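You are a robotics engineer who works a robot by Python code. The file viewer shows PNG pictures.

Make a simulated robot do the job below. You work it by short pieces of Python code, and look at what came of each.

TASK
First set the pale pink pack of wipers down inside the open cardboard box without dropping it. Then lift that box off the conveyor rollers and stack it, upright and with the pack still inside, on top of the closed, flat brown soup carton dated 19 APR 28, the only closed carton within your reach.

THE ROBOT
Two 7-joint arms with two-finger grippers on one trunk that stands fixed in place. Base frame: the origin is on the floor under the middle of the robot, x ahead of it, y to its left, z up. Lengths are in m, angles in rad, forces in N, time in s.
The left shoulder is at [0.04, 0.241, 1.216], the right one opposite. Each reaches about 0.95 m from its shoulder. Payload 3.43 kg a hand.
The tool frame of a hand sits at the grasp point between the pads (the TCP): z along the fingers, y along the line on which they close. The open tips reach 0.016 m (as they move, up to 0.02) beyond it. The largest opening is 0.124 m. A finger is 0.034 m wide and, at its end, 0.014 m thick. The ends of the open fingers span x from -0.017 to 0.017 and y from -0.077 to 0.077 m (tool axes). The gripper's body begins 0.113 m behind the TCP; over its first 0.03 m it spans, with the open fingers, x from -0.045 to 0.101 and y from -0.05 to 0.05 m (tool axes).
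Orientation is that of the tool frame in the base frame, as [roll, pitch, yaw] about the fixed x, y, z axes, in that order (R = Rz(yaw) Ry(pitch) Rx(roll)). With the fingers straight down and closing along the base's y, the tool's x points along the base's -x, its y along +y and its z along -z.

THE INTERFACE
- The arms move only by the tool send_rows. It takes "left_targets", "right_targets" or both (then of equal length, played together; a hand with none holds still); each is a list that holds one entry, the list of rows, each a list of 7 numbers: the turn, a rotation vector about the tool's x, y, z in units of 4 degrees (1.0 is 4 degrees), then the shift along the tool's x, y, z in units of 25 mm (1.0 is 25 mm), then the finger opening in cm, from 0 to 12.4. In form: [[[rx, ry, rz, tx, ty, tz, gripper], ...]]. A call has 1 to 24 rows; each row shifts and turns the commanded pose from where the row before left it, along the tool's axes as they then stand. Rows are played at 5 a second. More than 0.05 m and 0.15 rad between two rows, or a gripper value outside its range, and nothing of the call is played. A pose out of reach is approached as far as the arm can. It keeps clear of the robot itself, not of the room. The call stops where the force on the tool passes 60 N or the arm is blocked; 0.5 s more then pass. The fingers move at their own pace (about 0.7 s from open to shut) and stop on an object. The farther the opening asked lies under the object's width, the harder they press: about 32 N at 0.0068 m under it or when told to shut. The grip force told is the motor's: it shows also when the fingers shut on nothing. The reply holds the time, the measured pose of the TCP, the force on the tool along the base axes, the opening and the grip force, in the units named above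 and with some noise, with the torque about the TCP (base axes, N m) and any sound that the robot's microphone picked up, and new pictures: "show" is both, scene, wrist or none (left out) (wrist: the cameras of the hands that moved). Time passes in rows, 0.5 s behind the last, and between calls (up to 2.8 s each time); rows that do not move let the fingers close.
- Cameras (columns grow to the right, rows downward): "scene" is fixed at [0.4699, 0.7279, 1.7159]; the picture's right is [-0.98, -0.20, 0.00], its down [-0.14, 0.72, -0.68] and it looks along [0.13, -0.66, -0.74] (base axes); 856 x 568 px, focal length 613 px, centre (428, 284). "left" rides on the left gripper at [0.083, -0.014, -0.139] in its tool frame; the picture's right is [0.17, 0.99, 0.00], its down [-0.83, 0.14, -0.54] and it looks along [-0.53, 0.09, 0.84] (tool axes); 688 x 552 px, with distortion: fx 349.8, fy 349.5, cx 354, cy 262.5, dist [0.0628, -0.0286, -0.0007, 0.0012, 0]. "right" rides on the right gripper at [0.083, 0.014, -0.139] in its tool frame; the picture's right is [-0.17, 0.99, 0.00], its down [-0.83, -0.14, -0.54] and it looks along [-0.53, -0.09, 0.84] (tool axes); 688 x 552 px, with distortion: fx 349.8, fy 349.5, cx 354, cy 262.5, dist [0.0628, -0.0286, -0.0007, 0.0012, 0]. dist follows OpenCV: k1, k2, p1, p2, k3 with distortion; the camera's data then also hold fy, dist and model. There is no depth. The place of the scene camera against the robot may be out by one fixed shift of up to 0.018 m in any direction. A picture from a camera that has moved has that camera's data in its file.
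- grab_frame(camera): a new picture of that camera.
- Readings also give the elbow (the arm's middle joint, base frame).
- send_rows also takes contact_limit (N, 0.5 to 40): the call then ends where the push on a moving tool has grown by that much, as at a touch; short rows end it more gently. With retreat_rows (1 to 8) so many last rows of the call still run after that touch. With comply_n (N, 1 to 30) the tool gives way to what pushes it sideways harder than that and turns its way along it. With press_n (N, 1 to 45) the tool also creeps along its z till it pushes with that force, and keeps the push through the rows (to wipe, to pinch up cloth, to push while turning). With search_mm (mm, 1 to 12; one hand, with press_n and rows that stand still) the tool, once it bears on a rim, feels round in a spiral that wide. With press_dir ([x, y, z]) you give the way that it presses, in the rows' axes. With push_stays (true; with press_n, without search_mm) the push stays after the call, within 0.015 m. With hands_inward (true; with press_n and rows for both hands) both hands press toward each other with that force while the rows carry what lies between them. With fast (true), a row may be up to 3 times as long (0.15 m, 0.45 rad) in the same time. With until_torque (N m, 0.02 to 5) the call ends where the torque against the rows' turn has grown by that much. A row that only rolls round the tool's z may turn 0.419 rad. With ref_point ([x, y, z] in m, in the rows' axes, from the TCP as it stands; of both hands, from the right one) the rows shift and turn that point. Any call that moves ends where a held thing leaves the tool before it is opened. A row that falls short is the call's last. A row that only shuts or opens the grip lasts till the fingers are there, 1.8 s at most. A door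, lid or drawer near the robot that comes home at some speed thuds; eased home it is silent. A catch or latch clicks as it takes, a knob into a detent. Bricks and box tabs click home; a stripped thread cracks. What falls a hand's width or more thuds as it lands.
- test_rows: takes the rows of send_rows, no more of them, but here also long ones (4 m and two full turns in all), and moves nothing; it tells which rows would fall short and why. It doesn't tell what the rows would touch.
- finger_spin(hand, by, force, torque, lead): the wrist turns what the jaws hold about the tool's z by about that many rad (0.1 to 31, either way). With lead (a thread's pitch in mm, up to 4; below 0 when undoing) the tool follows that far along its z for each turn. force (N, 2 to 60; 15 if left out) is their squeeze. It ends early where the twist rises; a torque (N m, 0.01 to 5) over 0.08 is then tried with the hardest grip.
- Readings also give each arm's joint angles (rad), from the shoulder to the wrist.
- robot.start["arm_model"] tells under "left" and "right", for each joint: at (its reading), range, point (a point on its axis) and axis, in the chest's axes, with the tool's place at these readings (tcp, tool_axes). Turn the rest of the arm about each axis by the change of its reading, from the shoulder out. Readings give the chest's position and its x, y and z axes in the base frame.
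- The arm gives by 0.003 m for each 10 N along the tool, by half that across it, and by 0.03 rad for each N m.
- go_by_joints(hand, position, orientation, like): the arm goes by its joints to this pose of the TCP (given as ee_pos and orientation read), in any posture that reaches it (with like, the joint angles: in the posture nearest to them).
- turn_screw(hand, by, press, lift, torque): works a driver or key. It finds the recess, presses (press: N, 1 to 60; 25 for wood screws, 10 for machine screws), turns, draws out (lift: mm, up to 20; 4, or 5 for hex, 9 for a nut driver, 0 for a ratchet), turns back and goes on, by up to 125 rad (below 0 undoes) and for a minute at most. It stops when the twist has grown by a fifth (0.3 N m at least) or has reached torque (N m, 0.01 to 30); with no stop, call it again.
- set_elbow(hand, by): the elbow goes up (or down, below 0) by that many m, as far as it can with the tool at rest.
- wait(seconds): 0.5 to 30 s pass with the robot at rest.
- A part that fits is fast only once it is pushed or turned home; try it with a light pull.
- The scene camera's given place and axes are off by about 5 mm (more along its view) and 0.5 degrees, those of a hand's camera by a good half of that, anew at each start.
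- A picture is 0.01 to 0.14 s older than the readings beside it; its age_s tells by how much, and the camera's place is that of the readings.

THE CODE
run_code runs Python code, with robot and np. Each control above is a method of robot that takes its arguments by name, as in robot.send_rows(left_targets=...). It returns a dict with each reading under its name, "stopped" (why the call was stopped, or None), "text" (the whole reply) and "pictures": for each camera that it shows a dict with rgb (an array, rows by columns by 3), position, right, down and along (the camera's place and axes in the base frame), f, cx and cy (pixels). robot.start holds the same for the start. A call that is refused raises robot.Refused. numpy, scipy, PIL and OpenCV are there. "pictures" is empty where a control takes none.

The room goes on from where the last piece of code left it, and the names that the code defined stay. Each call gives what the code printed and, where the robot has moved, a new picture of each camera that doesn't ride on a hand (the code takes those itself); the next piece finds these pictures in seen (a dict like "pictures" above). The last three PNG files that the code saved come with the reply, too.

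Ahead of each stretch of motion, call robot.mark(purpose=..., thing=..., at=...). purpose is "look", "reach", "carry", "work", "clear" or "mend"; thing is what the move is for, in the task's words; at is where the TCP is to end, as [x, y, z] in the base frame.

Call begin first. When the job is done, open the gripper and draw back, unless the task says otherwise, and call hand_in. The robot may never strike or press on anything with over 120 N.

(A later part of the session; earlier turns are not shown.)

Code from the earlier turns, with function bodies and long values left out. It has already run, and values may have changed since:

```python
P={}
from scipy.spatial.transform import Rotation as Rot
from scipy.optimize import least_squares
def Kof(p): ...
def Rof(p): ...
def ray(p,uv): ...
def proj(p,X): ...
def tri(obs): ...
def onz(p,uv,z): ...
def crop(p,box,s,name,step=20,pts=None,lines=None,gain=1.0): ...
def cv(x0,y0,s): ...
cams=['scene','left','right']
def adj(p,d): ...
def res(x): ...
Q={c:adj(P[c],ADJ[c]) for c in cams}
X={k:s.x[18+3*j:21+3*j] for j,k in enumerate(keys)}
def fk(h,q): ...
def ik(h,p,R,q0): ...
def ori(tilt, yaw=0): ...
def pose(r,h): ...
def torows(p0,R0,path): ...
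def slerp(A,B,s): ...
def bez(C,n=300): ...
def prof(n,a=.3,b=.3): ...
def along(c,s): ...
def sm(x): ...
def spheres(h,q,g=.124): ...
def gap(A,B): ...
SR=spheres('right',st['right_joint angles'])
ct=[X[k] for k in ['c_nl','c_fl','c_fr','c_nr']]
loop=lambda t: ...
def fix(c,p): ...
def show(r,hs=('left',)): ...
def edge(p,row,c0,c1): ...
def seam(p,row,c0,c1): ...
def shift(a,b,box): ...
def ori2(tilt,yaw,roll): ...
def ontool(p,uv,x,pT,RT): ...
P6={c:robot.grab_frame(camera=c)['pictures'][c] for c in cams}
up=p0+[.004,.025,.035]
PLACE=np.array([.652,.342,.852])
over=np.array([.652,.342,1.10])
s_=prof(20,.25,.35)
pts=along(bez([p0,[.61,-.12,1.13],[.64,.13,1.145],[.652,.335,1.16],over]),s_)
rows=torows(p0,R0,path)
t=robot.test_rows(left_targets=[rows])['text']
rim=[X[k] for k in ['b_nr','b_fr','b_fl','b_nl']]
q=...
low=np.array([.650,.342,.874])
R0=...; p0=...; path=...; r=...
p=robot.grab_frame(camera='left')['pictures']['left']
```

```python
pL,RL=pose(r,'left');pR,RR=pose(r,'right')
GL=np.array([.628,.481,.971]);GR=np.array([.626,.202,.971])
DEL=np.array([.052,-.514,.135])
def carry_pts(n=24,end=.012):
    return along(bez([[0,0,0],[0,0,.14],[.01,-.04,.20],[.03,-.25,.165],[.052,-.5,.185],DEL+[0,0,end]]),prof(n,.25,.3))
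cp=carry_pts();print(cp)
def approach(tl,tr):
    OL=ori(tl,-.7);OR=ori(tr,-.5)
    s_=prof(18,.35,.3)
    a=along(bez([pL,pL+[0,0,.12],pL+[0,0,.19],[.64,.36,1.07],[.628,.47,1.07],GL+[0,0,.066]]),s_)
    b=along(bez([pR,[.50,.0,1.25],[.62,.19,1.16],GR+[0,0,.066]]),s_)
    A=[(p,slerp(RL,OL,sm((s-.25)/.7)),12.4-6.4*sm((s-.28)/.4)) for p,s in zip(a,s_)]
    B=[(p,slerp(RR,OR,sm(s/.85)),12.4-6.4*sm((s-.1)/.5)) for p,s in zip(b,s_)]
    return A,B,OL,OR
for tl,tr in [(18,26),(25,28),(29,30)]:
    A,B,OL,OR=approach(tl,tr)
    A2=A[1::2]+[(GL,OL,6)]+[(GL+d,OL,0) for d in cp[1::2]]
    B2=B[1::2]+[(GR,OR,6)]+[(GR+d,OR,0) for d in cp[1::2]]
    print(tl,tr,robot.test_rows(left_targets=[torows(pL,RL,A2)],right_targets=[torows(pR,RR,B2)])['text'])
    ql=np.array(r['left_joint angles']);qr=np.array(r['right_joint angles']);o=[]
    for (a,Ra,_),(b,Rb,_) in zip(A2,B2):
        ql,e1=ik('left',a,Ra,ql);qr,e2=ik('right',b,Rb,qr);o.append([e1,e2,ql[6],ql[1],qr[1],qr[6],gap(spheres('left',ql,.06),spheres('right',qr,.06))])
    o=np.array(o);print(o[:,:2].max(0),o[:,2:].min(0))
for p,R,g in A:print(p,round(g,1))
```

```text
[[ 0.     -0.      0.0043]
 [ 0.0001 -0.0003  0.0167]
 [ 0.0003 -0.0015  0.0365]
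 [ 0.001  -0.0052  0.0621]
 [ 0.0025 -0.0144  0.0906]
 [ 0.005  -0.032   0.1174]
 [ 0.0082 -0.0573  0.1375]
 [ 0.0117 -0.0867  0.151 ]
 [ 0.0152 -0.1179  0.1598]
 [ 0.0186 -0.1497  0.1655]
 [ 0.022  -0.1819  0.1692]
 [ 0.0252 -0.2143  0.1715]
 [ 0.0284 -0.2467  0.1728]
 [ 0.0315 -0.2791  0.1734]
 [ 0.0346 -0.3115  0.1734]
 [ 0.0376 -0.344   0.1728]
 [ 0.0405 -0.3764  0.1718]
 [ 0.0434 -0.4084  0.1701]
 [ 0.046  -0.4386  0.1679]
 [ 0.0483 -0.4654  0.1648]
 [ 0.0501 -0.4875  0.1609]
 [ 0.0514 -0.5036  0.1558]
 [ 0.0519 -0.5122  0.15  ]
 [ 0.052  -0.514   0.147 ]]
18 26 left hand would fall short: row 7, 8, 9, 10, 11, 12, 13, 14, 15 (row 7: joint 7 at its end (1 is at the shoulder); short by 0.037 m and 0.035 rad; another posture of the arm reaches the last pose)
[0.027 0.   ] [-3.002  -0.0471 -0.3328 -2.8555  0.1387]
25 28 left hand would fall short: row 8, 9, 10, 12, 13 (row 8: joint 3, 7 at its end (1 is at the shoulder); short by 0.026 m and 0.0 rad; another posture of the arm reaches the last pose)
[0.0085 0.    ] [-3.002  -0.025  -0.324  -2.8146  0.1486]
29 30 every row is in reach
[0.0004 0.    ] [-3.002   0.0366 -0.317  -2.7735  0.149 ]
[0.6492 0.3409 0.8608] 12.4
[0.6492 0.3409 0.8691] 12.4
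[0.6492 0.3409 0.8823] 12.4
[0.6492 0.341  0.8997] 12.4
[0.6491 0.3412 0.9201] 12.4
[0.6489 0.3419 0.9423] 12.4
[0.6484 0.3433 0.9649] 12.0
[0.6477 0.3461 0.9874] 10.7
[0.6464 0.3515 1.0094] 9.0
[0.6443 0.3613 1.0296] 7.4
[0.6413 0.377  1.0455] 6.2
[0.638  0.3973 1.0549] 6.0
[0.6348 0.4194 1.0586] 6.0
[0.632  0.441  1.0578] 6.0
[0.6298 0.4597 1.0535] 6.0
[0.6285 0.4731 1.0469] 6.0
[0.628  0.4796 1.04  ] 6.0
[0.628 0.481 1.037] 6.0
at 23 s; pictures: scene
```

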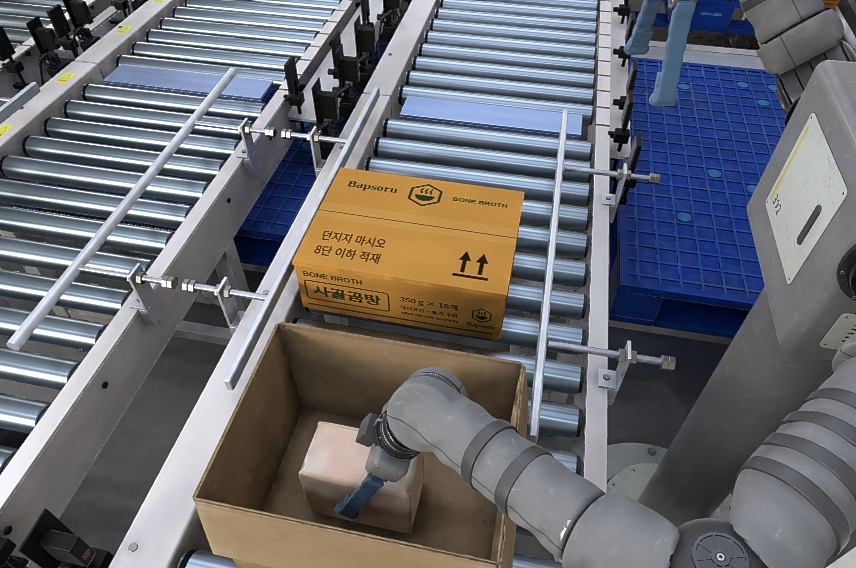

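```python
def carry_pts(n=24,end=.012):
    return along(bez([[0,0,0],[0,0,.10],[.01,-.08,.23],[.03,-.25,.165],[.052,-.5,.185],DEL+[0,0,end]]),prof(n,.25,.3))
cp=carry_pts();print(cp[:13])
for xl,xr in [(.628,.626),(.612,.642)]:
  GL=np.array([xl,.481,.973]);GR=np.array([xr,.202,.972])
  for tl,tr in [(32,30),(35,30),(38,30)]:
    A,B,OL,OR=approach(tl,tr)
    A2=A[1::2]+[(GL,OL,6)]+[(GL+d,OL,0) for d in cp[1::2]]
    B2=B[1::2]+[(GR,OR,6)]+[(GR+d,OR,0) for d in cp[1::2]]
    print(xl,tl,tr,robot.test_rows(left_targets=[torows(pL,RL,A2)],right_targets=[torows(pR,RR,B2)])['text'])
    ql=np.array(r['left_joint angles']);qr=np.array(r['right_joint angles']);o=[]
    for i,((a,Ra,_),(b,Rb,_)) in enumerate(zip(A2,B2)):
        ql,e1=ik('left',a,Ra,ql);qr,e2=ik('right',b,Rb,qr);o.append([e1,e2,ql[6],ql[2],qr[1],qr[6],gap(spheres('left',ql,.06),spheres('right',qr,.06))])
        if i==9:print('  elbows',fk('left',ql)[2][3],fk('right',qr)[2][3])
    o=np.array(o);print('  ',o[:,:2].max(0),o[:,2:].min(0),'cam z',(GL+OL@[.101,0,-.113])[2].round(3),(GL+OL@[.101,0,-.128])[2].round(3))
```

```text
[[ 0.     -0.0001  0.0042]
 [ 0.0001 -0.0008  0.0164]
 [ 0.0005 -0.0039  0.0356]
 [ 0.0014 -0.0113  0.0599]
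 [ 0.003  -0.0245  0.0863]
 [ 0.0053 -0.0441  0.111 ]
 [ 0.0081 -0.0686  0.1314]
 [ 0.0113 -0.0964  0.147 ]
 [ 0.0146 -0.1261  0.1583]
 [ 0.0179 -0.157   0.1662]
 [ 0.0213 -0.1883  0.1714]
 [ 0.0246 -0.22    0.1747]
 [ 0.0279 -0.2518  0.1765]]
0.628 32 30 every row is in reach
  elbows [0.1855 0.5774 1.251 ] [ 0.3774 -0.0988  1.252 ]
   [0.0003 0.    ] [-3.002  -2.1137 -0.3167 -2.7745  0.1488] cam z 1.015 1.028
0.628 35 30 every row is in reach
  elbows [0.1726 0.5845 1.2203] [ 0.3774 -0.0988  1.252 ]
   [0.0001 0.    ] [-3.002  -1.7949 -0.3167 -2.7745  0.1493] cam z 1.008 1.02
0.628 38 30 every row is in reach
  elbows [0.1624 0.5881 1.2045] [ 0.3774 -0.0988  1.252 ]
   [0. 0.] [-2.9785 -1.636  -0.3167 -2.7745  0.15  ] cam z 1.0 1.012
0.612 32 30 every row is in reach
  elbows [0.1699 0.5845 1.2424] [ 0.375  -0.0919  1.2456]
   [0.0002 0.    ] [-3.002  -2.0543 -0.3373 -2.8056  0.1508] cam z 1.015 1.028
0.612 35 30 every row is in reach
  elbows [0.1576 0.5899 1.2142] [ 0.375  -0.0919  1.2456]
   [0.0001 0.    ] [-3.002  -1.7197 -0.3373 -2.8056  0.1516] cam z 1.008 1.02
0.612 38 30 every row is in reach
  elbows [0.1482 0.5928 1.206 ] [ 0.375  -0.0919  1.2456]
   [0. 0.] [-2.9638 -1.636  -0.3373 -2.8056  0.1526] cam z 1.0 1.012
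at 23 s; pictures: scene
```

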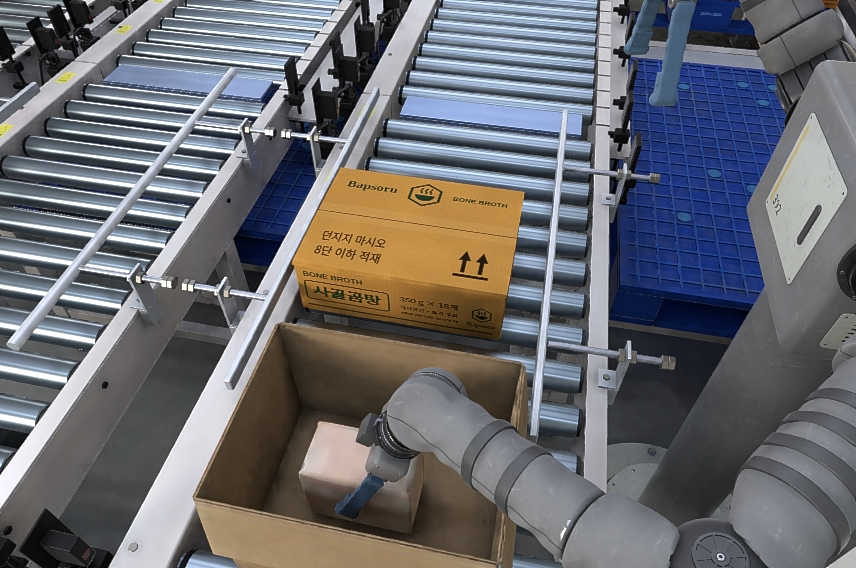

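```python
pL,RL=pose(r,'left')
upp=pL+[0,.001,.075]
path=[(pL,RL,12.4)]+[(pL+(upp-pL)*s,RL,12.4) for s in prof(5,.5,.3)]
robot.mark(purpose='clear',thing='pale pink pack of wipers',at=upp.tolist())
r=robot.send_rows(left_targets=[torows(pL,RL,path)],show='both');show(r)
crop(r['pictures']['left'],(0,0,688,552),2,'a.png',step=50)
crop(fix('scene',r['pictures']['scene']),(170,300,560,568),3,'b.png',step=50,lines=loop(rim))
```

```text
t 25.3 stopped None
left_ee_pos: [0.6479, 0.3422, 0.9327]
left_orientation: [-3.08, 0.434, 3.133]
left_contact_force: [0.8, -0.4, 0.6]
left_torque: [0.02, -0.01, -0.03]
left_finger_gap: 0.1239
left_grasp_force: 0.0
left_joint angles: [1.489, 1.0, -1.621, 1.642, -2.204, 1.264, -2.798]
left_elbow: [0.2614, 0.5332, 1.1972]
left joints allow a turn about the tool's z of: [0.175, -6.283]
stops so far: 1, the hardest at 63 N
at 25 s; pictures: scene, a.png, b.png
```

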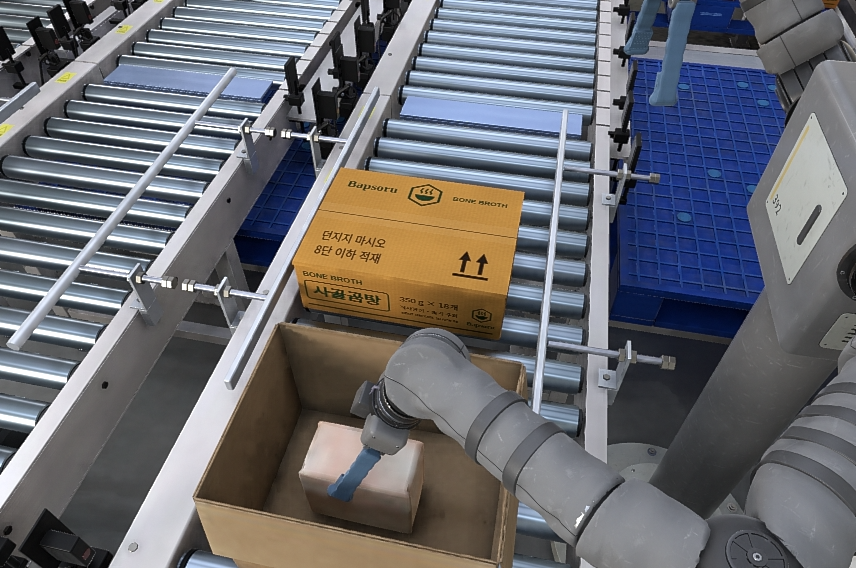

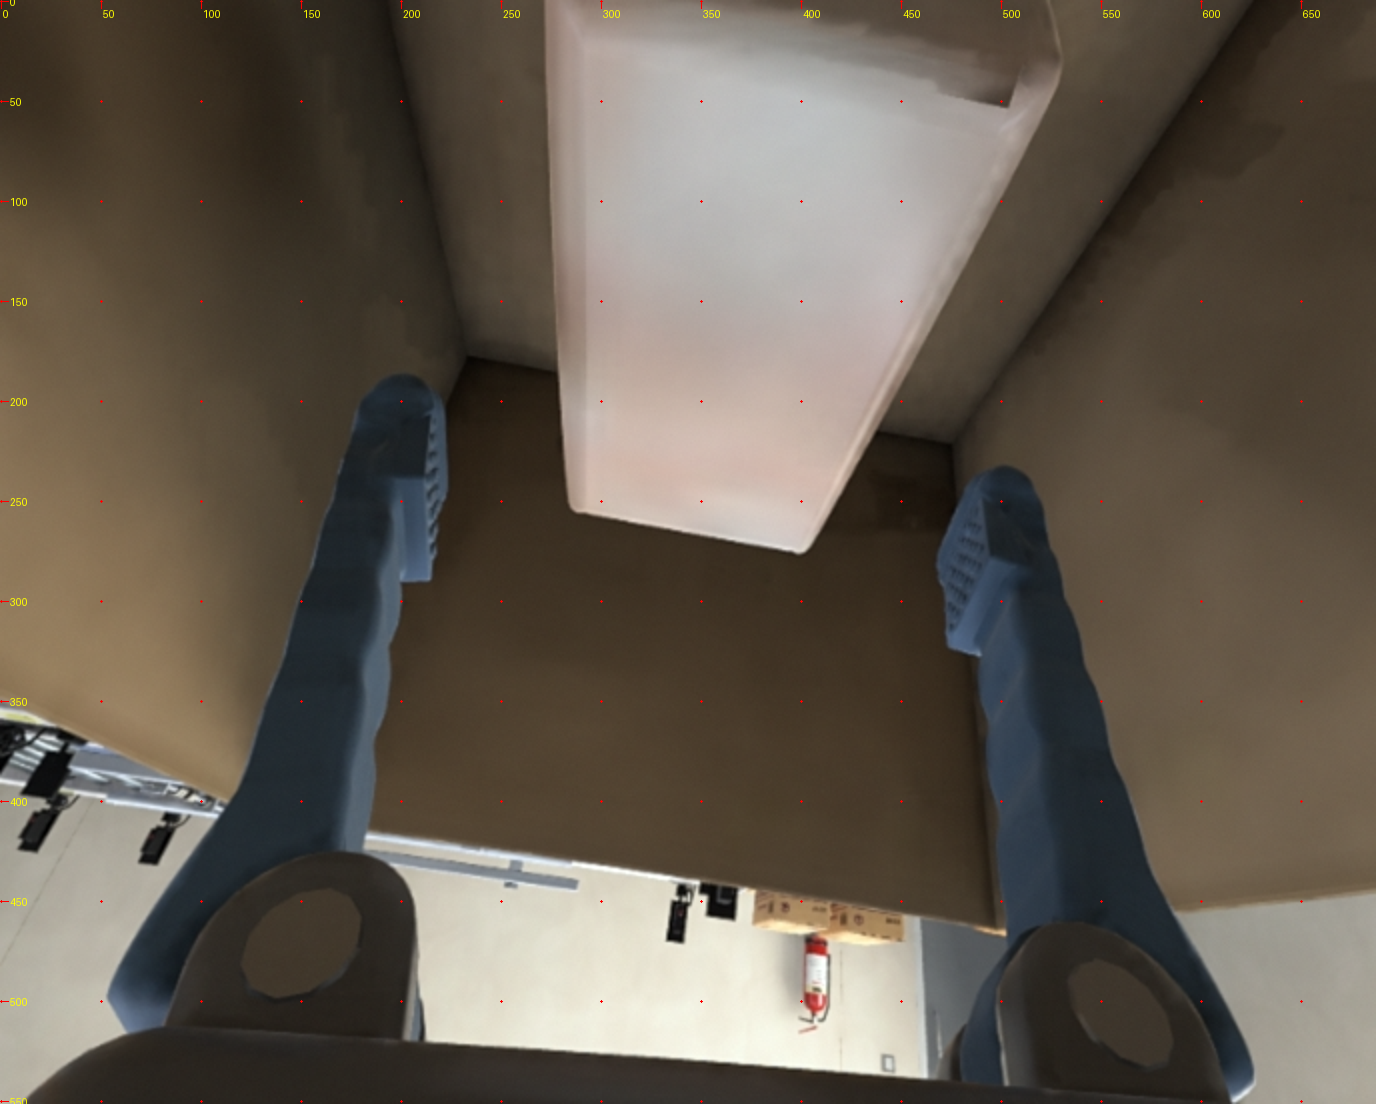

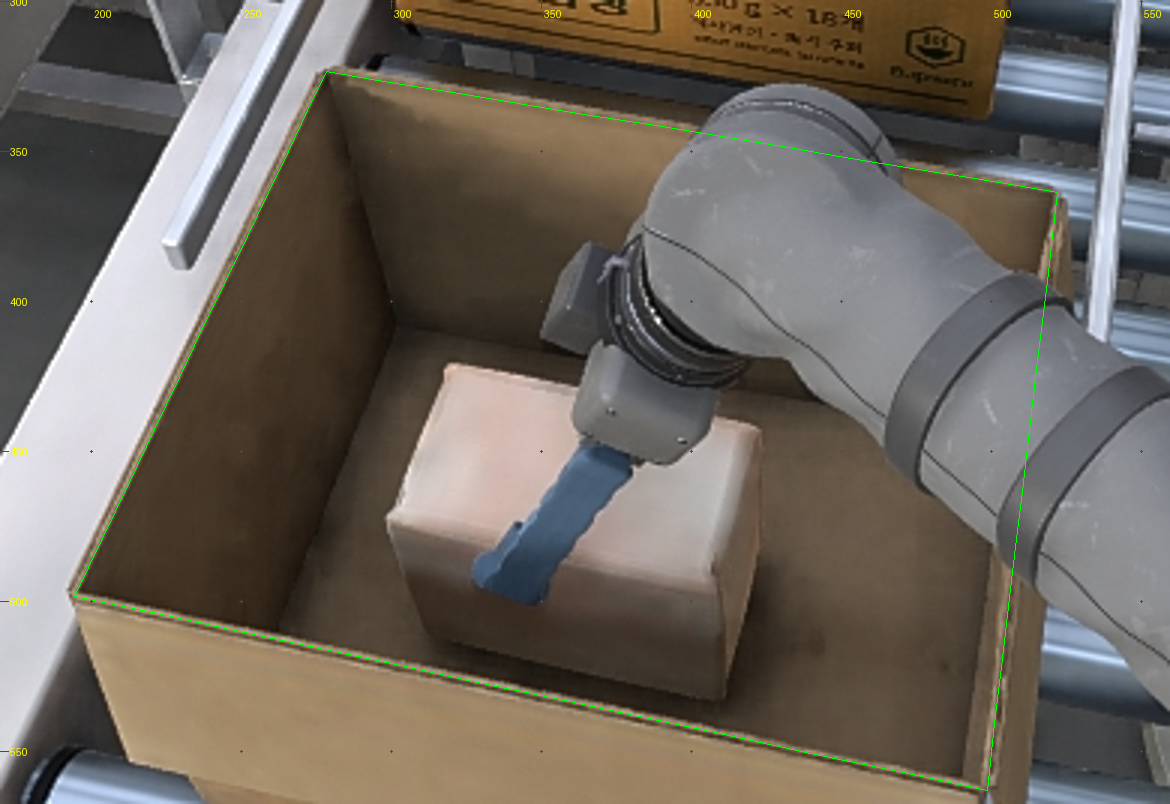

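```python
pL,RL=pose(r,'left');pR,RR=pose(r,'right')
GL=np.array([.615,.481,.973]);GR=np.array([.635,.202,.972])
OL=ori(37,-.7);OR=ori(29,-.5)
n=17;s_=prof(n,.3,.35)
a=along(bez([pL,pL+[0,0,.10],[.64,.35,1.07],[.615,.47,1.065],GL+[0,0,.064]]),s_)
b=along(bez([pR,[.50,-.01,1.24],[.62,.19,1.15],GR+[0,0,.065]]),s_)
A=[(p,slerp(RL,OL,sm(s/.8)),12.4-6.4*sm((i+1)/9)) for i,(p,s) in enumerate(zip(a,s_))]
B=[(p,slerp(RR,OR,sm(s/.9)),12.4-6.4*sm((i+1)/9)) for i,(p,s) in enumerate(zip(b,s_))]
ra,rb=torows(pL,RL,A),torows(pR,RR,B)
for z in (ra,rb):z=np.array(z);print(np.linalg.norm(z[:,:3],axis=1).max(),np.linalg.norm(z[:,3:6],axis=1).max())
assert all(p[2]>1.03 for p in a if p[1]>.39)
t=robot.test_rows(left_targets=[ra],right_targets=[rb])['text'];print(t);assert t.startswith('every')
robot.mark(purpose='reach',thing='open cardboard box',at=GR.tolist())
r=robot.send_rows(left_targets=[ra],right_targets=[rb],show='both');show(r,('left','right'))
P7={c:fix(c,r['pictures'][c]) for c in cams}
crop(P7['left'],(0,0,688,552),2,'a.png',step=50,lines=loop(rim))
crop(P7['right'],(0,0,688,552),2,'b.png',step=50,lines=loop(rim))
```

```text
0.44938024367034685 0.7285980777790457
1.0099335088642303 1.6020794578745825
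every row is in reach
t 30.2 stopped None
left_ee_pos: [0.6184, 0.4794, 1.0348]
left_orientation: [-3.141, 0.644, 3.126]
left_contact_force: [-0.1, -0.1, -1.0]
left_torque: [-0.02, -0.01, 0.01]
left_finger_gap: 0.0618
left_grasp_force: 0.0
left_joint angles: [1.59, 1.344, -1.55, 1.768, -2.171, 1.199, -2.986]
left_elbow: [0.1525, 0.5919, 1.2166]
right_ee_pos: [0.6372, 0.1998, 1.0365]
right_orientation: [-3.14, 0.509, 3.131]
right_contact_force: [-0.6, -0.7, 0.1]
right_torque: [-0.02, 0.03, -0.01]
right_finger_gap: 0.0596
right_grasp_force: 0.1
right_joint angles: [1.81, -0.325, -1.848, 0.941, -2.121, 1.52, -2.257]
right_elbow: [0.3698, -0.0968, 1.2851]
left joints allow a turn about the tool's z of: [0.0, -6.109]
right joints allow a turn about the tool's z of: [5.411, -0.698]
the left upper arm leant on something, up to 43 N
hardest press of base, trunk or arm so far: 43 N
stops so far: 1, the hardest at 63 N
at 30 s; hardest press of base, trunk or arm so far: 43 N; pictures: scene, a.png, b.png
```

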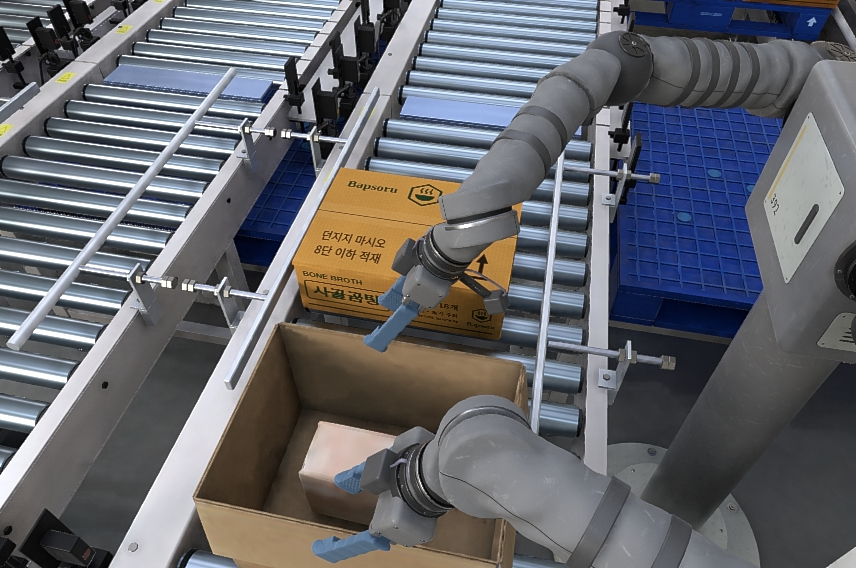

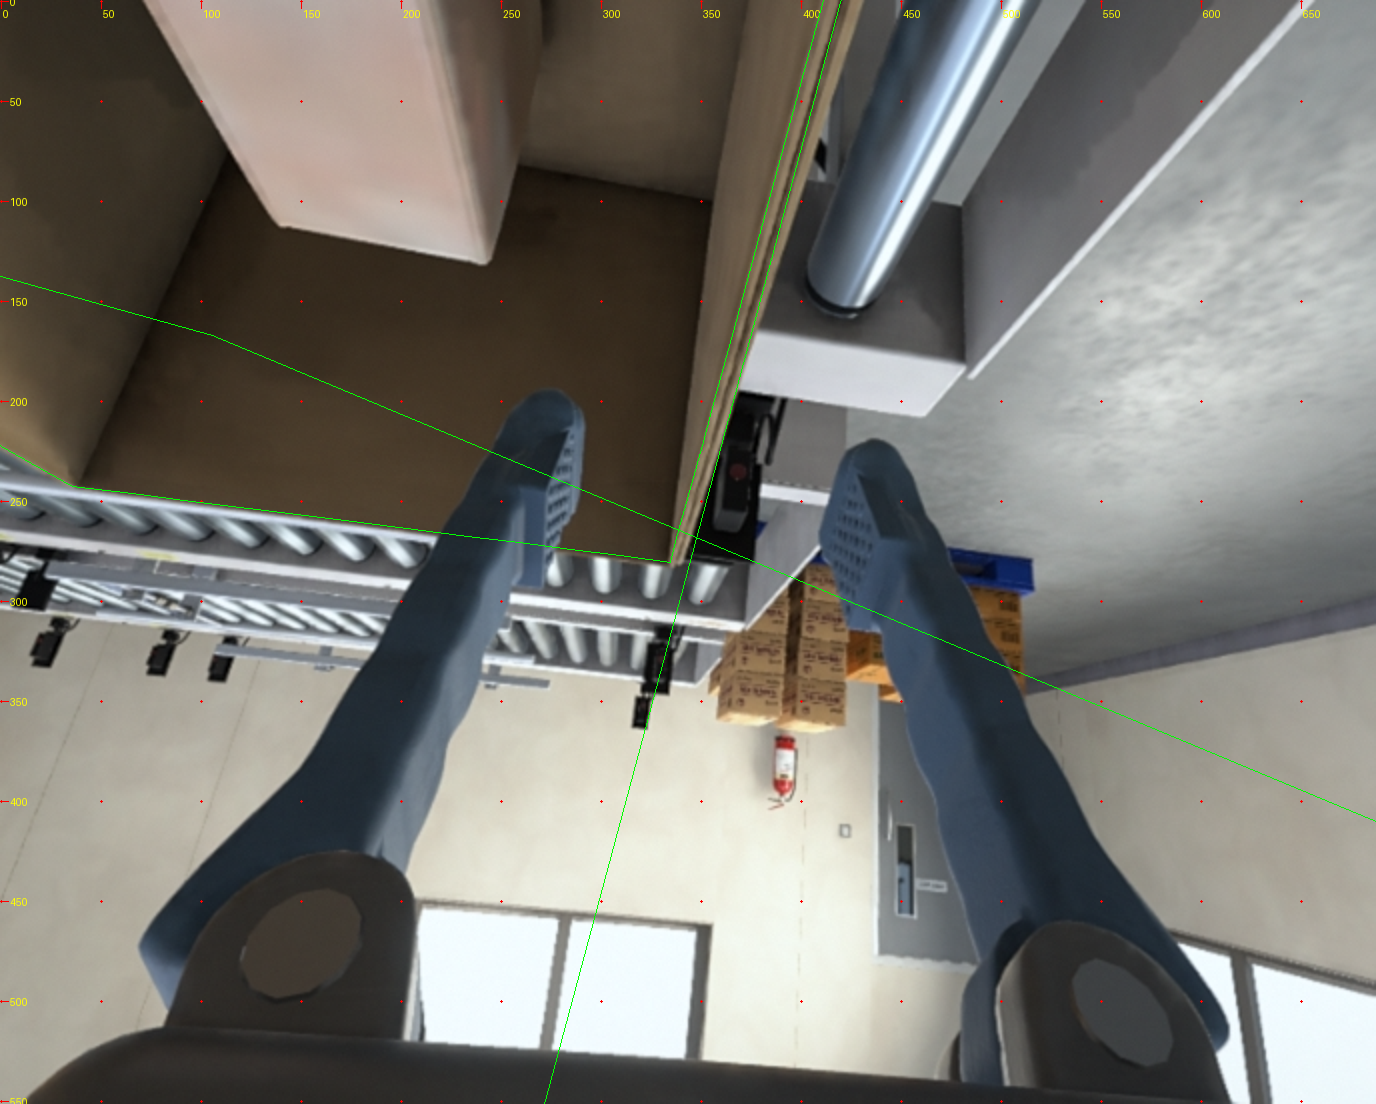

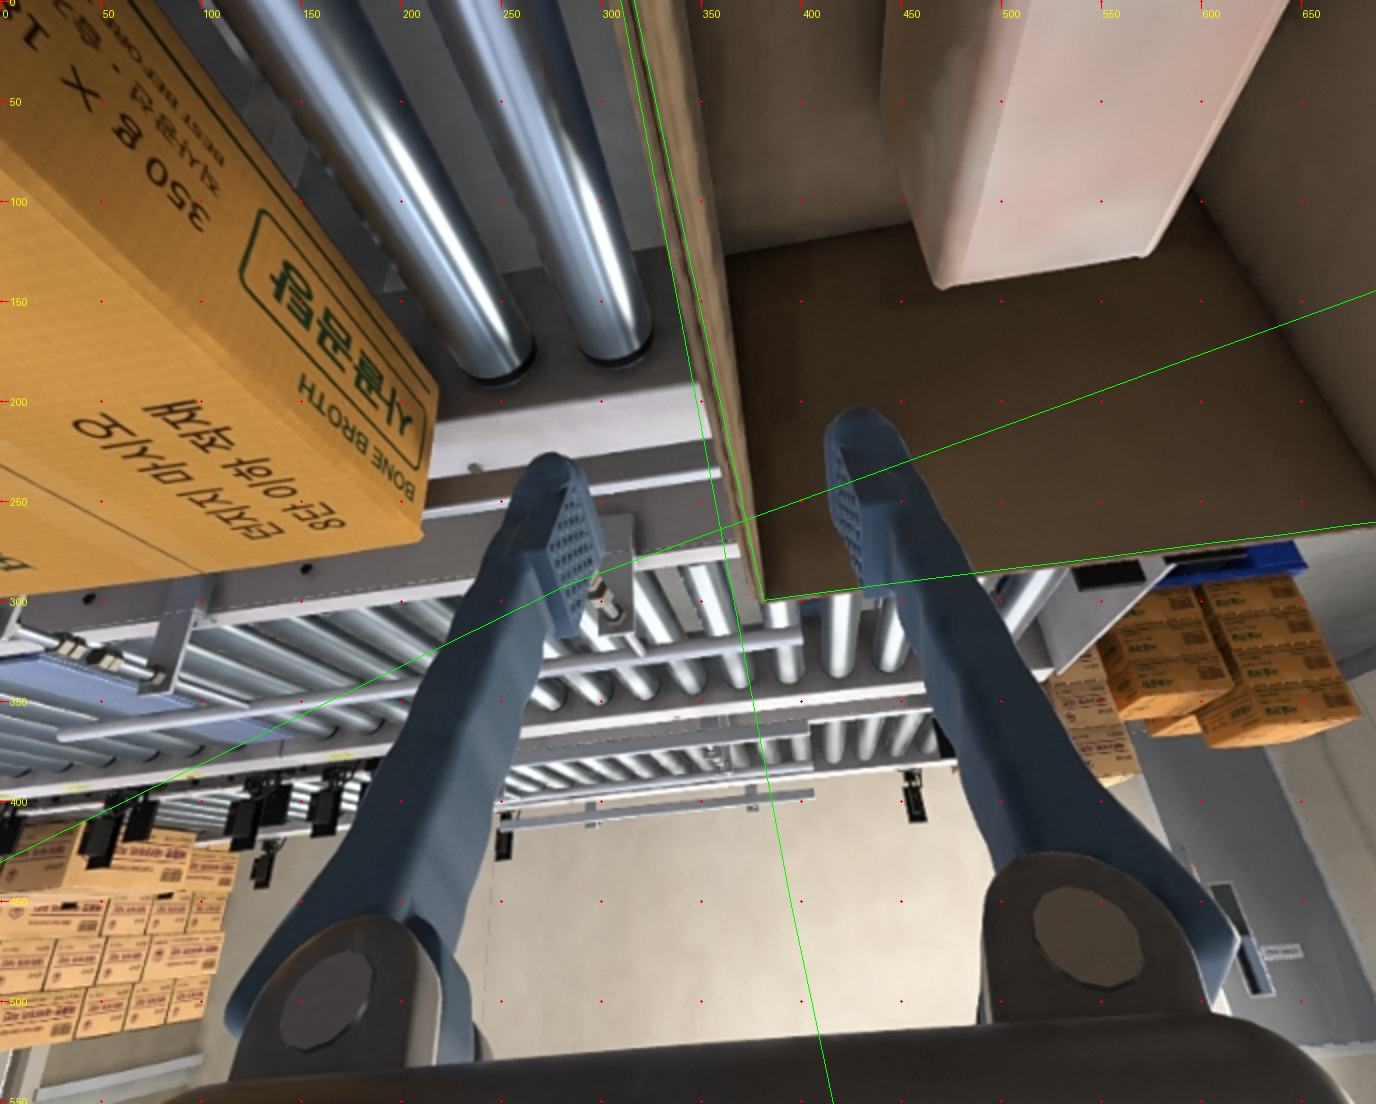

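```python
print(r['text'])
crop(P['left'],(400,0,688,230),5,'a.png',gain=1.2)
crop(P['scene'],(700,440,856,568),8,'b.png',gain=1.2)
crop(P7['scene'],(700,440,856,568),8,'c.png',gain=1.2)
for uv in [(458,0),(500,24),(532,41),(542,44),(600,47),(687,52)]:
    print(uv,[onz(Q['left'],uv,z) for z in (0,.5,.9)])
for uv in [(828,567),(855,545)]:
    print(uv,[onz(Q['scene'],uv,z) for z in (0,.5,.9,1.2)])
```

```text
time: 30.2
left_ee_pos: [0.6184, 0.4794, 1.0348]
left_orientation: [-3.141, 0.644, 3.126]
left_contact_force: [-0.1, -0.1, -1.0]
left_torque: [-0.02, -0.01, 0.01]
left_finger_gap: 0.0618
left_grasp_force: 0.0
left_joint angles: [1.59, 1.344, -1.55, 1.768, -2.171, 1.199, -2.986]
left_elbow: [0.1525, 0.5919, 1.2166]
right_ee_pos: [0.6372, 0.1998, 1.0365]
right_orientation: [-3.14, 0.509, 3.131]
right_contact_force: [-0.6, -0.7, 0.1]
right_torque: [-0.02, 0.03, -0.01]
right_finger_gap: 0.0596
right_grasp_force: 0.1
right_joint angles: [1.81, -0.325, -1.848, 0.941, -2.121, 1.52, -2.257]
right_elbow: [0.3698, -0.0968, 1.2851]
left joints allow a turn about the tool's z of: [0.0, -6.109]
right joints allow a turn about the tool's z of: [5.411, -0.698]
the left upper arm leant on something, up to 43 N
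chest position: [0.0038, -0.0013, 1.2157]
chest axes: [[1.0, -0.0001, -0.0026], [0.0001, 1.0, 0.0008], [0.0026, -0.0008, 1.0]]
hardest press of base, trunk or arm so far: 43 N
stops so far: 1, the hardest at 63 N
(458, 0) [array([0.0134, 0.4232, 0.    ]), array([0.0837, 0.3256, 0.5   ]), array([0.14  , 0.2475, 0.9   ])]
(500, 24) [array([0.0178, 0.5805, 0.    ]), array([0.0866, 0.4261, 0.5   ]), array([0.1416, 0.3026, 0.9   ])]
(532, 41) [array([0.0189, 0.7045, 0.    ]), array([0.0873, 0.5053, 0.5   ]), array([0.142, 0.346, 0.9  ])]
(542, 44) [array([0.0141, 0.7401, 0.    ]), array([0.0842, 0.5281, 0.5   ]), array([0.1403, 0.3585, 0.9   ])]
(600, 47) [array([-0.0463,  0.922 ,  0.    ]), array([0.0456, 0.6443, 0.5   ]), array([0.1191, 0.4222, 0.9   ])]
(687, 52) [array([-0.139 ,  1.1984,  0.    ]), array([-0.0137,  0.821 ,  0.5   ]), array([0.0866, 0.519 , 0.9   ])]
(828, 567) [array([-0.4611, -0.0212,  0.    ]), array([-0.1865,  0.1994,  0.5   ]), array([0.0332, 0.3758, 0.9   ]), array([0.198 , 0.5082, 1.2   ])]
(855, 545) [array([-0.5471, -0.0962,  0.    ]), array([-0.2473,  0.1464,  0.5   ]), array([-0.0074,  0.3405,  0.9   ]), array([0.1725, 0.486 , 1.2   ])]
at 30 s; hardest press of base, trunk or arm so far: 43 N; pictures: a.png, b.png, c.png
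```

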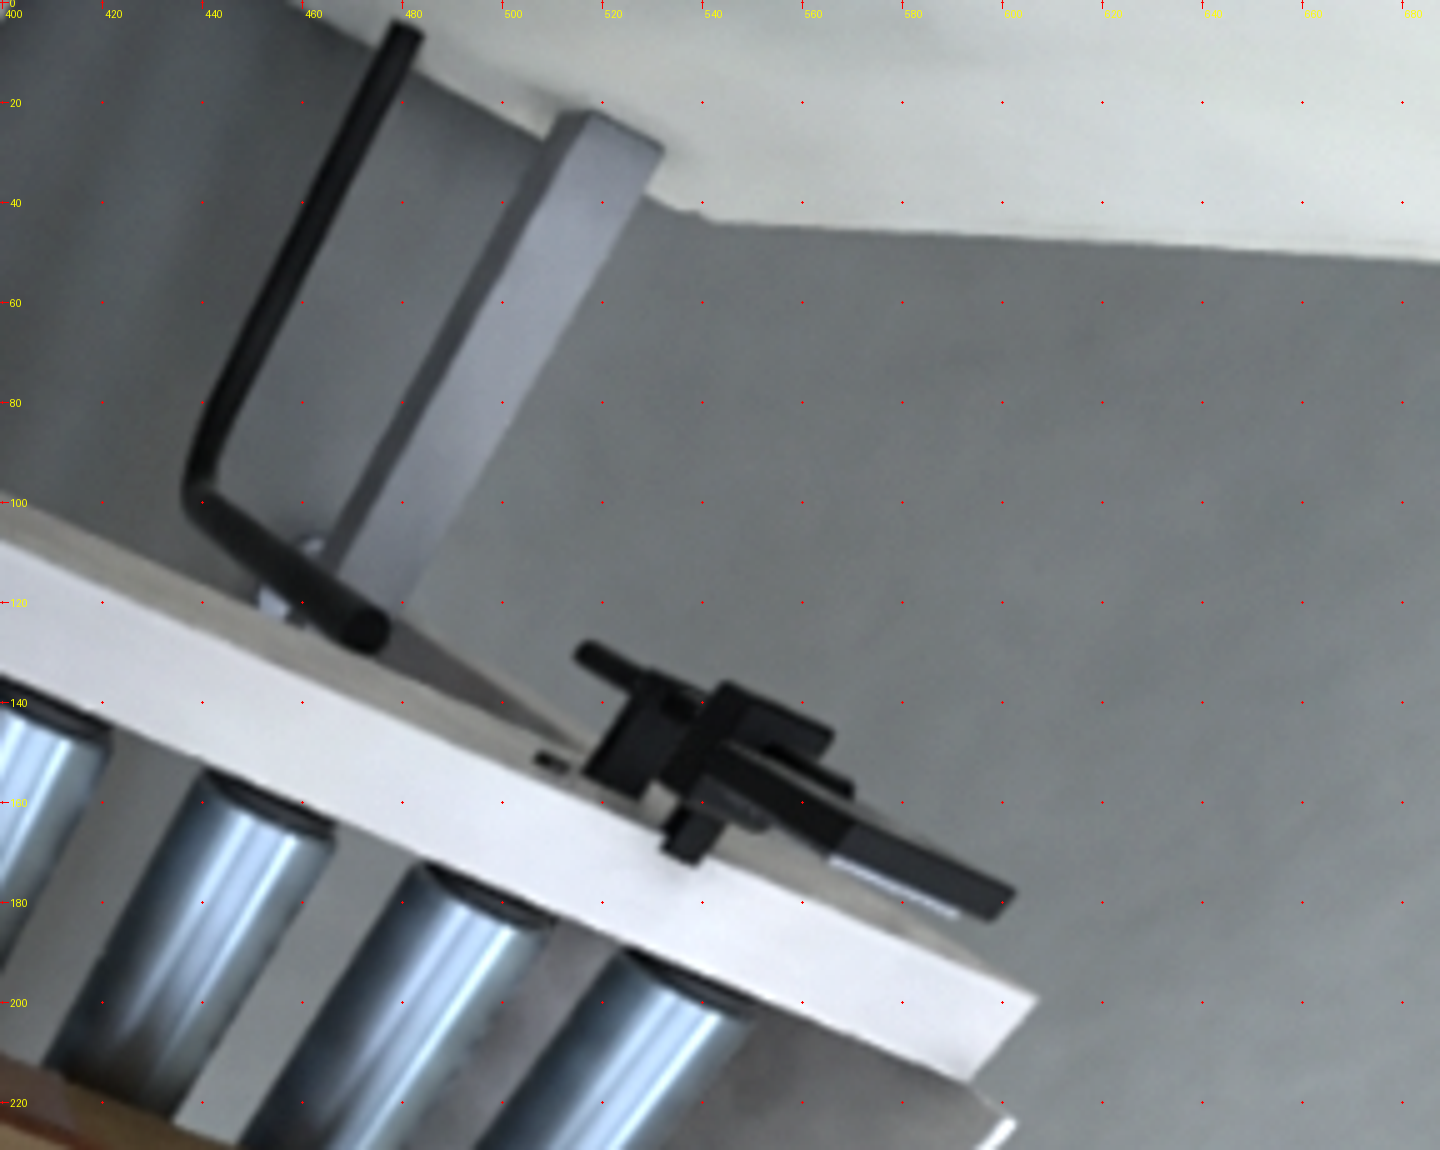

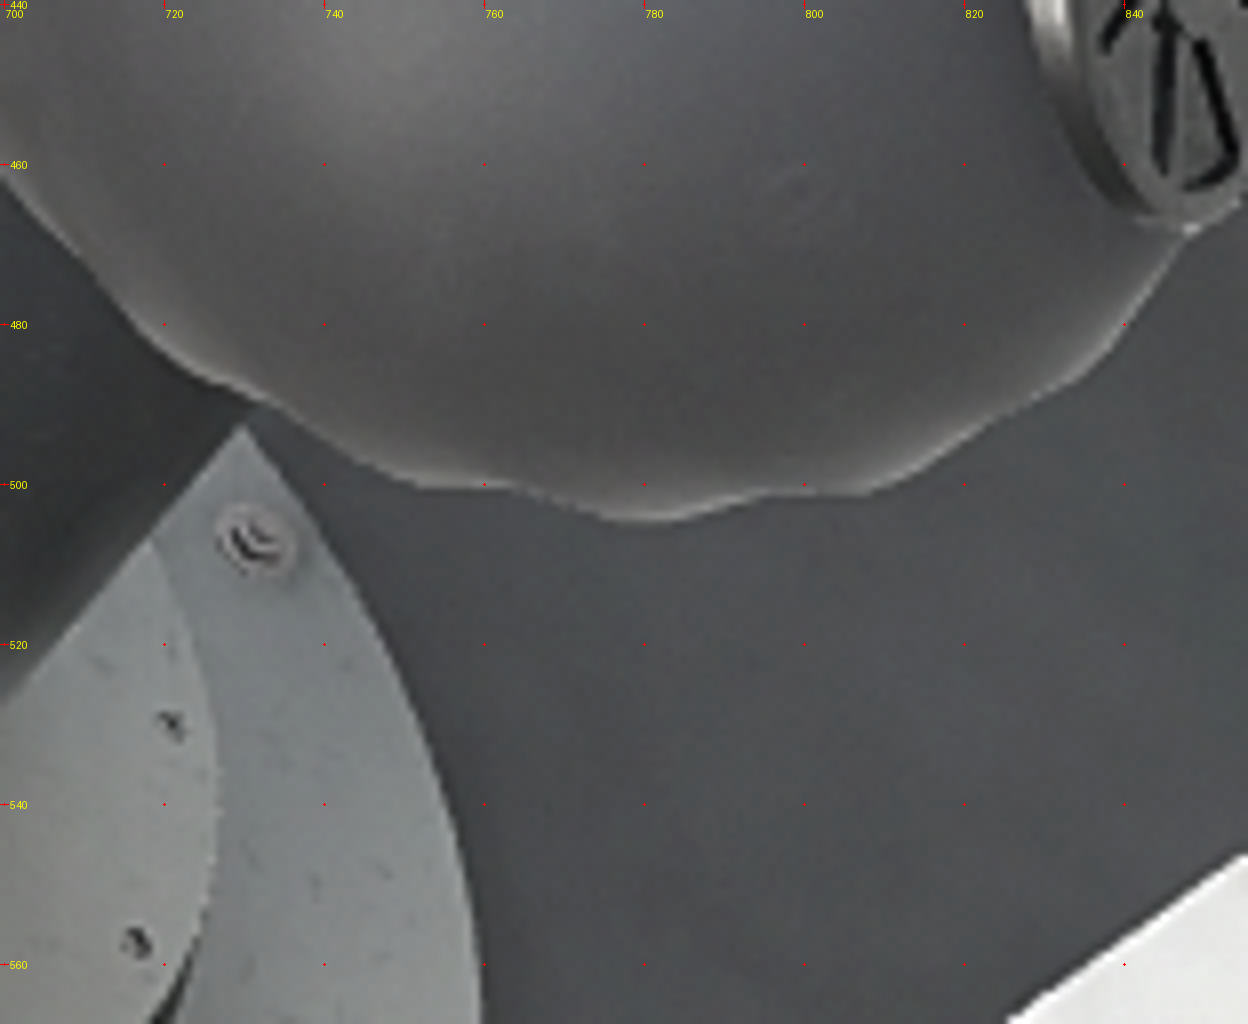

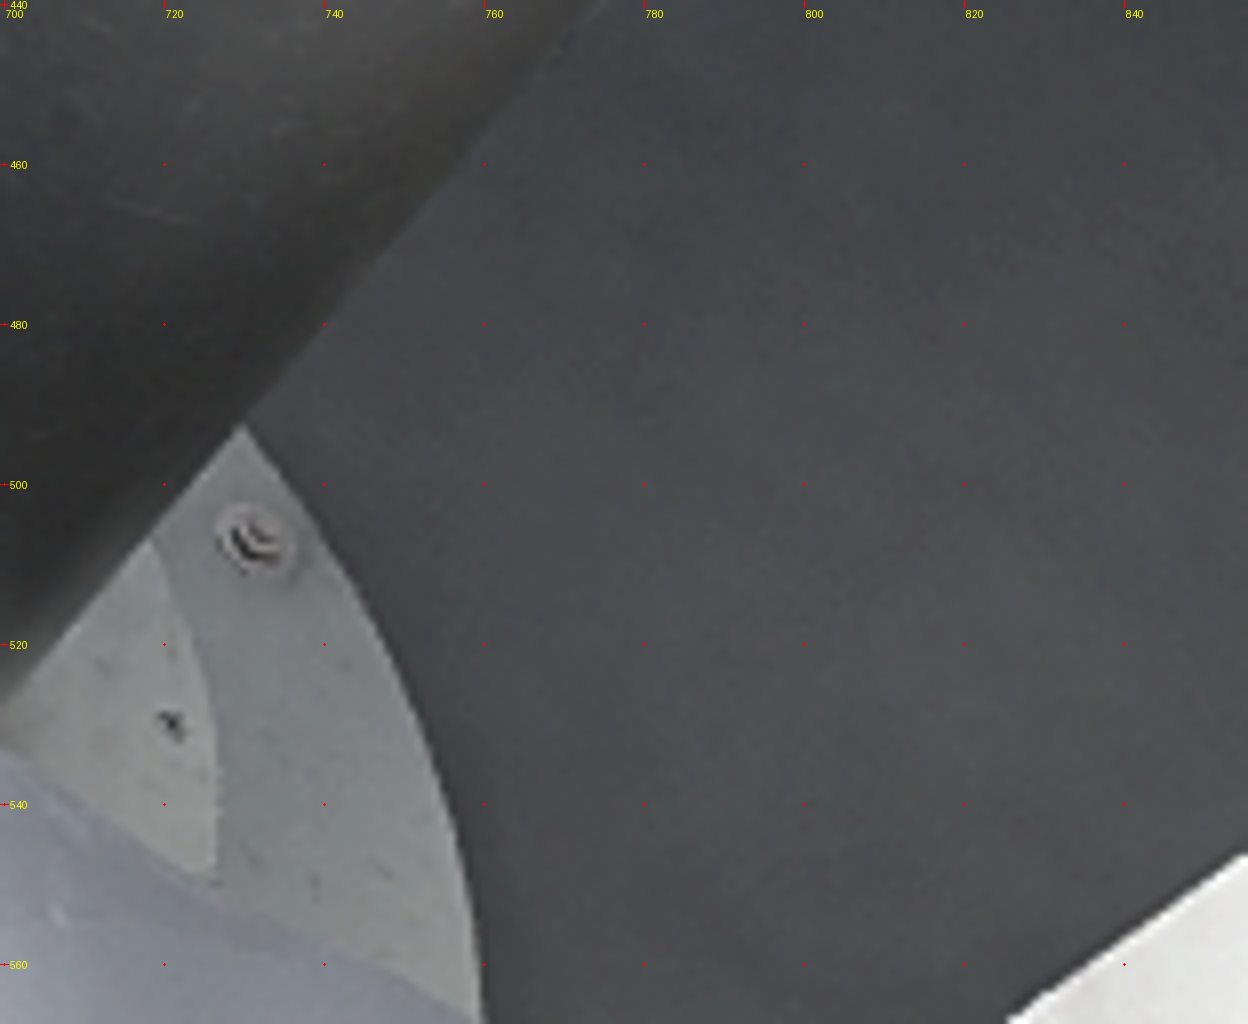

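```python
pL,RL=pose(r,'left');pR,RR=pose(r,'right')
CN=np.array([.03,.373])
def cdist(q):
    pp=fk('left',q)[2];d=pp[2]-pp[1];d/=np.linalg.norm(d)
    L=pp[1]+np.linspace(0,.36,60)[:,None]*d
    return np.linalg.norm(L[:,:2]-CN,axis=1).min()
def ik_e(h,p,R,q0,ez):
    def f(q):
        a,b,pp=fk(h,q);return np.r_[a-p,.3*Rot.from_matrix(b@R.T).as_rotvec(),pp[3][2]-ez]
    return least_squares(f,q0).x
q0=np.array(r['left_joint angles']);d0=cdist(q0);print('now',d0,fk('left',q0)[0])
for x in (.63,.645,.66):
  for tl in (37,34):
    for ez in (1.216,1.26,1.30,1.33):
        q=q0
        for e in np.linspace(1.216,ez,5): q=ik_e('left',np.array([x,.481,1.03]),ori(tl,-.7),q,e)
        o=[[cdist(q)-d0,q[6],q[2],0]];qq=q
        for d in [np.array([0,0,.03]),np.zeros(3)]+list(cp[1:12:2]):
            qq,e=ik('left',np.array([x,.481,.973])+d,ori(tl,-.7),qq);o.append([cdist(qq)-d0,qq[6],qq[2],-e])
        print(x,tl,ez,q.round(2),'gain',round(cdist(q)-d0,4),'worst',np.array(o).min(0))
```

```text
now 0.039829300670376364 [0.6165 0.4802 1.0357]
0.63 37 1.216 [ 1.57  1.31 -1.54  1.72 -2.17  1.19 -2.99] gain 0.0043 worst [ 0.0043 -2.9907 -1.5703 -0.    ]
0.63 37 1.26 [ 2.03  1.28 -2.11  1.72 -2.03  1.02 -2.9 ] gain 0.0049 worst [ 0.0049 -2.8968 -2.1366 -0.    ]
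0.63 37 1.3 [ 2.31  1.19 -2.49  1.72 -1.9   0.86 -2.82] gain 0.0072 worst [ 0.0072 -2.823  -2.4954 -0.    ]
0.63 37 1.33 [ 2.43  1.11 -2.7   1.72 -1.79  0.74 -2.78] gain 0.0105 worst [ 0.0098 -2.7767 -2.696  -0.    ]
0.63 34 1.216 [ 1.56  1.28 -1.51  1.68 -2.16  1.27 -3.05] gain 0.0078 worst [ 0.0076 -3.0497 -1.6321 -0.0001]
0.63 34 1.26 [ 1.99  1.25 -2.05  1.68 -2.01  1.1  -2.96] gain 0.008 worst [ 0.008  -2.9615 -2.077  -0.    ]
0.63 34 1.3 [ 2.27  1.18 -2.43  1.68 -1.86  0.94 -2.9 ] gain 0.0102 worst [ 0.0102 -2.8967 -2.4418 -0.    ]
0.63 34 1.33 [ 2.4   1.1  -2.65  1.68 -1.74  0.81 -2.86] gain 0.0132 worst [ 0.0132 -2.8606 -2.6469 -0.    ]
0.645 37 1.216 [ 1.57  1.27 -1.54  1.67 -2.16  1.18 -3.01] gain 0.0091 worst [ 0.0091 -3.0074 -1.5653 -0.    ]
0.645 37 1.26 [ 1.98  1.24 -2.07  1.67 -2.01  1.01 -2.92] gain 0.0097 worst [ 0.0097 -2.9151 -2.0877 -0.    ]
0.645 37 1.3 [ 2.25  1.16 -2.44  1.67 -1.87  0.85 -2.84] gain 0.0123 worst [ 0.0123 -2.8448 -2.4435 -0.    ]
0.645 37 1.33 [ 2.37  1.08 -2.65  1.67 -1.75  0.73 -2.8 ] gain 0.0157 worst [ 0.0156 -2.8034 -2.6495 -0.    ]
0.645 34 1.216 [ 1.56  1.24 -1.51  1.63 -2.15  1.26 -3.07] gain 0.0125 worst [ 0.0125 -3.0673 -1.7212 -0.0001]
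0.645 34 1.26 [ 1.95  1.22 -2.02  1.63 -1.99  1.09 -2.98] gain 0.0128 worst [ 0.0128 -2.9805 -2.0352 -0.    ]
0.645 34 1.3 [ 2.21  1.14 -2.39  1.63 -1.83  0.93 -2.92] gain 0.0151 worst [ 0.0151 -2.919  -2.3947 -0.    ]
0.645 34 1.33 [ 2.34  1.06 -2.61  1.63 -1.7   0.8  -2.89] gain 0.0184 worst [ 0.0184 -2.8875 -2.6051 -0.    ]
0.66 37 1.216 [ 1.57  1.23 -1.54  1.61 -2.15  1.18 -3.03] gain 0.0139 worst [ 0.0139 -3.026  -1.5605 -0.    ]
0.66 37 1.26 [ 1.94  1.2  -2.03  1.61 -1.99  1.01 -2.94] gain 0.0145 worst [ 0.0145 -2.9356 -2.0493 -0.    ]
0.66 37 1.3 [ 2.2   1.13 -2.39  1.61 -1.84  0.84 -2.87] gain 0.0172 worst [ 0.0172 -2.8694 -2.4012 -0.    ]
0.66 37 1.33 [ 2.32  1.05 -2.61  1.61 -1.71  0.72 -2.83] gain 0.0209 worst [ 0.0209 -2.8338 -2.6116 -0.    ]
0.66 34 1.216 [ 1.56  1.2  -1.51  1.57 -2.14  1.26 -3.09] gain 0.0174 worst [ 0.0174 -3.0869 -1.8159 -0.0002]
0.66 34 1.26 [ 1.92  1.18 -1.99  1.57 -1.97  1.08 -3.  ] gain 0.0177 worst [ 0.0177 -3.0018 -2.0022 -0.    ]
0.66 34 1.3 [ 2.16  1.11 -2.35  1.57 -1.8   0.92 -2.94] gain 0.0201 worst [ 0.0201 -2.9441 -2.3565 -0.    ]
0.66 34 1.33 [ 2.29  1.03 -2.57  1.57 -1.66  0.79 -2.92] gain 0.0236 worst [ 0.0236 -2.9181 -2.5717 -0.    ]
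at 30 s; hardest press of base, trunk or arm so far: 43 N; pictures: none, as the robot has not moved
```

```python
GL=np.array([.656,.4815,.973]);GR=np.array([.600,.2025,.972])
OL=ori2(37,-.7,-4);OR=ori2(29,-.5,0)
qq=q0
for d in [np.array([0,0,.055]),np.zeros(3)]+list(cp[1:12:2]):
    qq,e=ik('left',GL+d,OL,qq);print(round(cdist(qq)-d0,4),qq.round(2),round(e,4))
pLc=pL-[.0033,-.0015,0];pRc=pR-[.0033,-.0015,0]
s_=np.array([.25,.6,.88,1])
A=[(pLc+(GL+[0,0,.052]-pLc)*s,slerp(RL,OL,s),6.0) for s in s_]
B=[(pRc+(GR+[0,0,.052]-pRc)*s,slerp(RR,OR,s),6.0) for s in s_]
ra,rb=torows(pLc,RL,A),torows(pRc,RR,B)
t=robot.test_rows(left_targets=[ra],right_targets=[rb])['text'];print(t);assert t.startswith('every')
robot.mark(purpose='mend',thing='open cardboard box',at=(GL+[0,0,.052]).tolist())
r=robot.send_rows(left_targets=[ra],right_targets=[rb],show='both');print(r['text'])
P8={c:fix(c,r['pictures'][c]) for c in cams}
def wall(y0,y1): return (np.array([.54,y0,.992]),np.array([.806,y1,.992]))
crop(P8['left'],(240,0,480,320),4,'a.png',step=20)
crop(P8['right'],(240,0,480,320),4,'b.png',step=20)
```

```text
0.0138 [ 1.59  1.23 -1.57  1.65 -2.24  1.2  -2.99] 0.0
0.0145 [ 1.49  1.23 -1.6   1.64 -2.27  1.07 -2.91] 0.0
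0.0142 [ 1.52  1.23 -1.59  1.65 -2.26  1.11 -2.93] 0.0
0.0155 [ 1.6   1.22 -1.57  1.67 -2.26  1.23 -2.97] 0.0
0.0216 [ 1.7   1.16 -1.56  1.69 -2.28  1.37 -2.98] 0.0
0.0319 [ 1.77  1.07 -1.57  1.71 -2.32  1.49 -2.92] 0.0
0.0439 [ 1.81  0.95 -1.57  1.71 -2.36  1.57 -2.84] 0.0
0.0564 [ 1.83  0.82 -1.58  1.7  -2.39  1.62 -2.75] 0.0
every row is in reach
time: 32.2
left_ee_pos: [0.6569, 0.4819, 1.0273]
left_orientation: [3.063, 0.645, 3.086]
left_contact_force: [0.0, 0.5, 0.2]
left_torque: [-0.01, 0.03, 0.03]
left_finger_gap: 0.0618
left_grasp_force: 0.0
left_joint angles: [1.58, 1.232, -1.562, 1.644, -2.236, 1.201, -2.995]
left_elbow: [0.1895, 0.576, 1.2165]
right_ee_pos: [0.6028, 0.2039, 1.024]
right_orientation: [-3.14, 0.509, 3.138]
right_contact_force: [-0.7, 0.8, -0.7]
right_torque: [0.0, -0.03, 0.01]
right_finger_gap: 0.0596
right_grasp_force: 0.0
right_joint angles: [1.824, -0.295, -1.855, 1.098, -2.147, 1.524, -2.136]
right_elbow: [0.3724, -0.1055, 1.2913]
left joints allow a turn about the tool's z of: [0.0, -6.283]
right joints allow a turn about the tool's z of: [5.411, -0.873]
the left upper arm leant on something, up to 44 N
chest position: [-0.0008, 0.0007, 1.215]
chest axes: [[1.0, 0.0, 0.0], [0.0, 1.0, 0.0], [0.0, 0.0, 1.0]]
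hardest press of base, trunk or arm so far: 43 N
stops so far: 1, the hardest at 63 N
at 32 s; hardest press of base, trunk or arm so far: 43 N; pictures: scene, a.png, b.png
```

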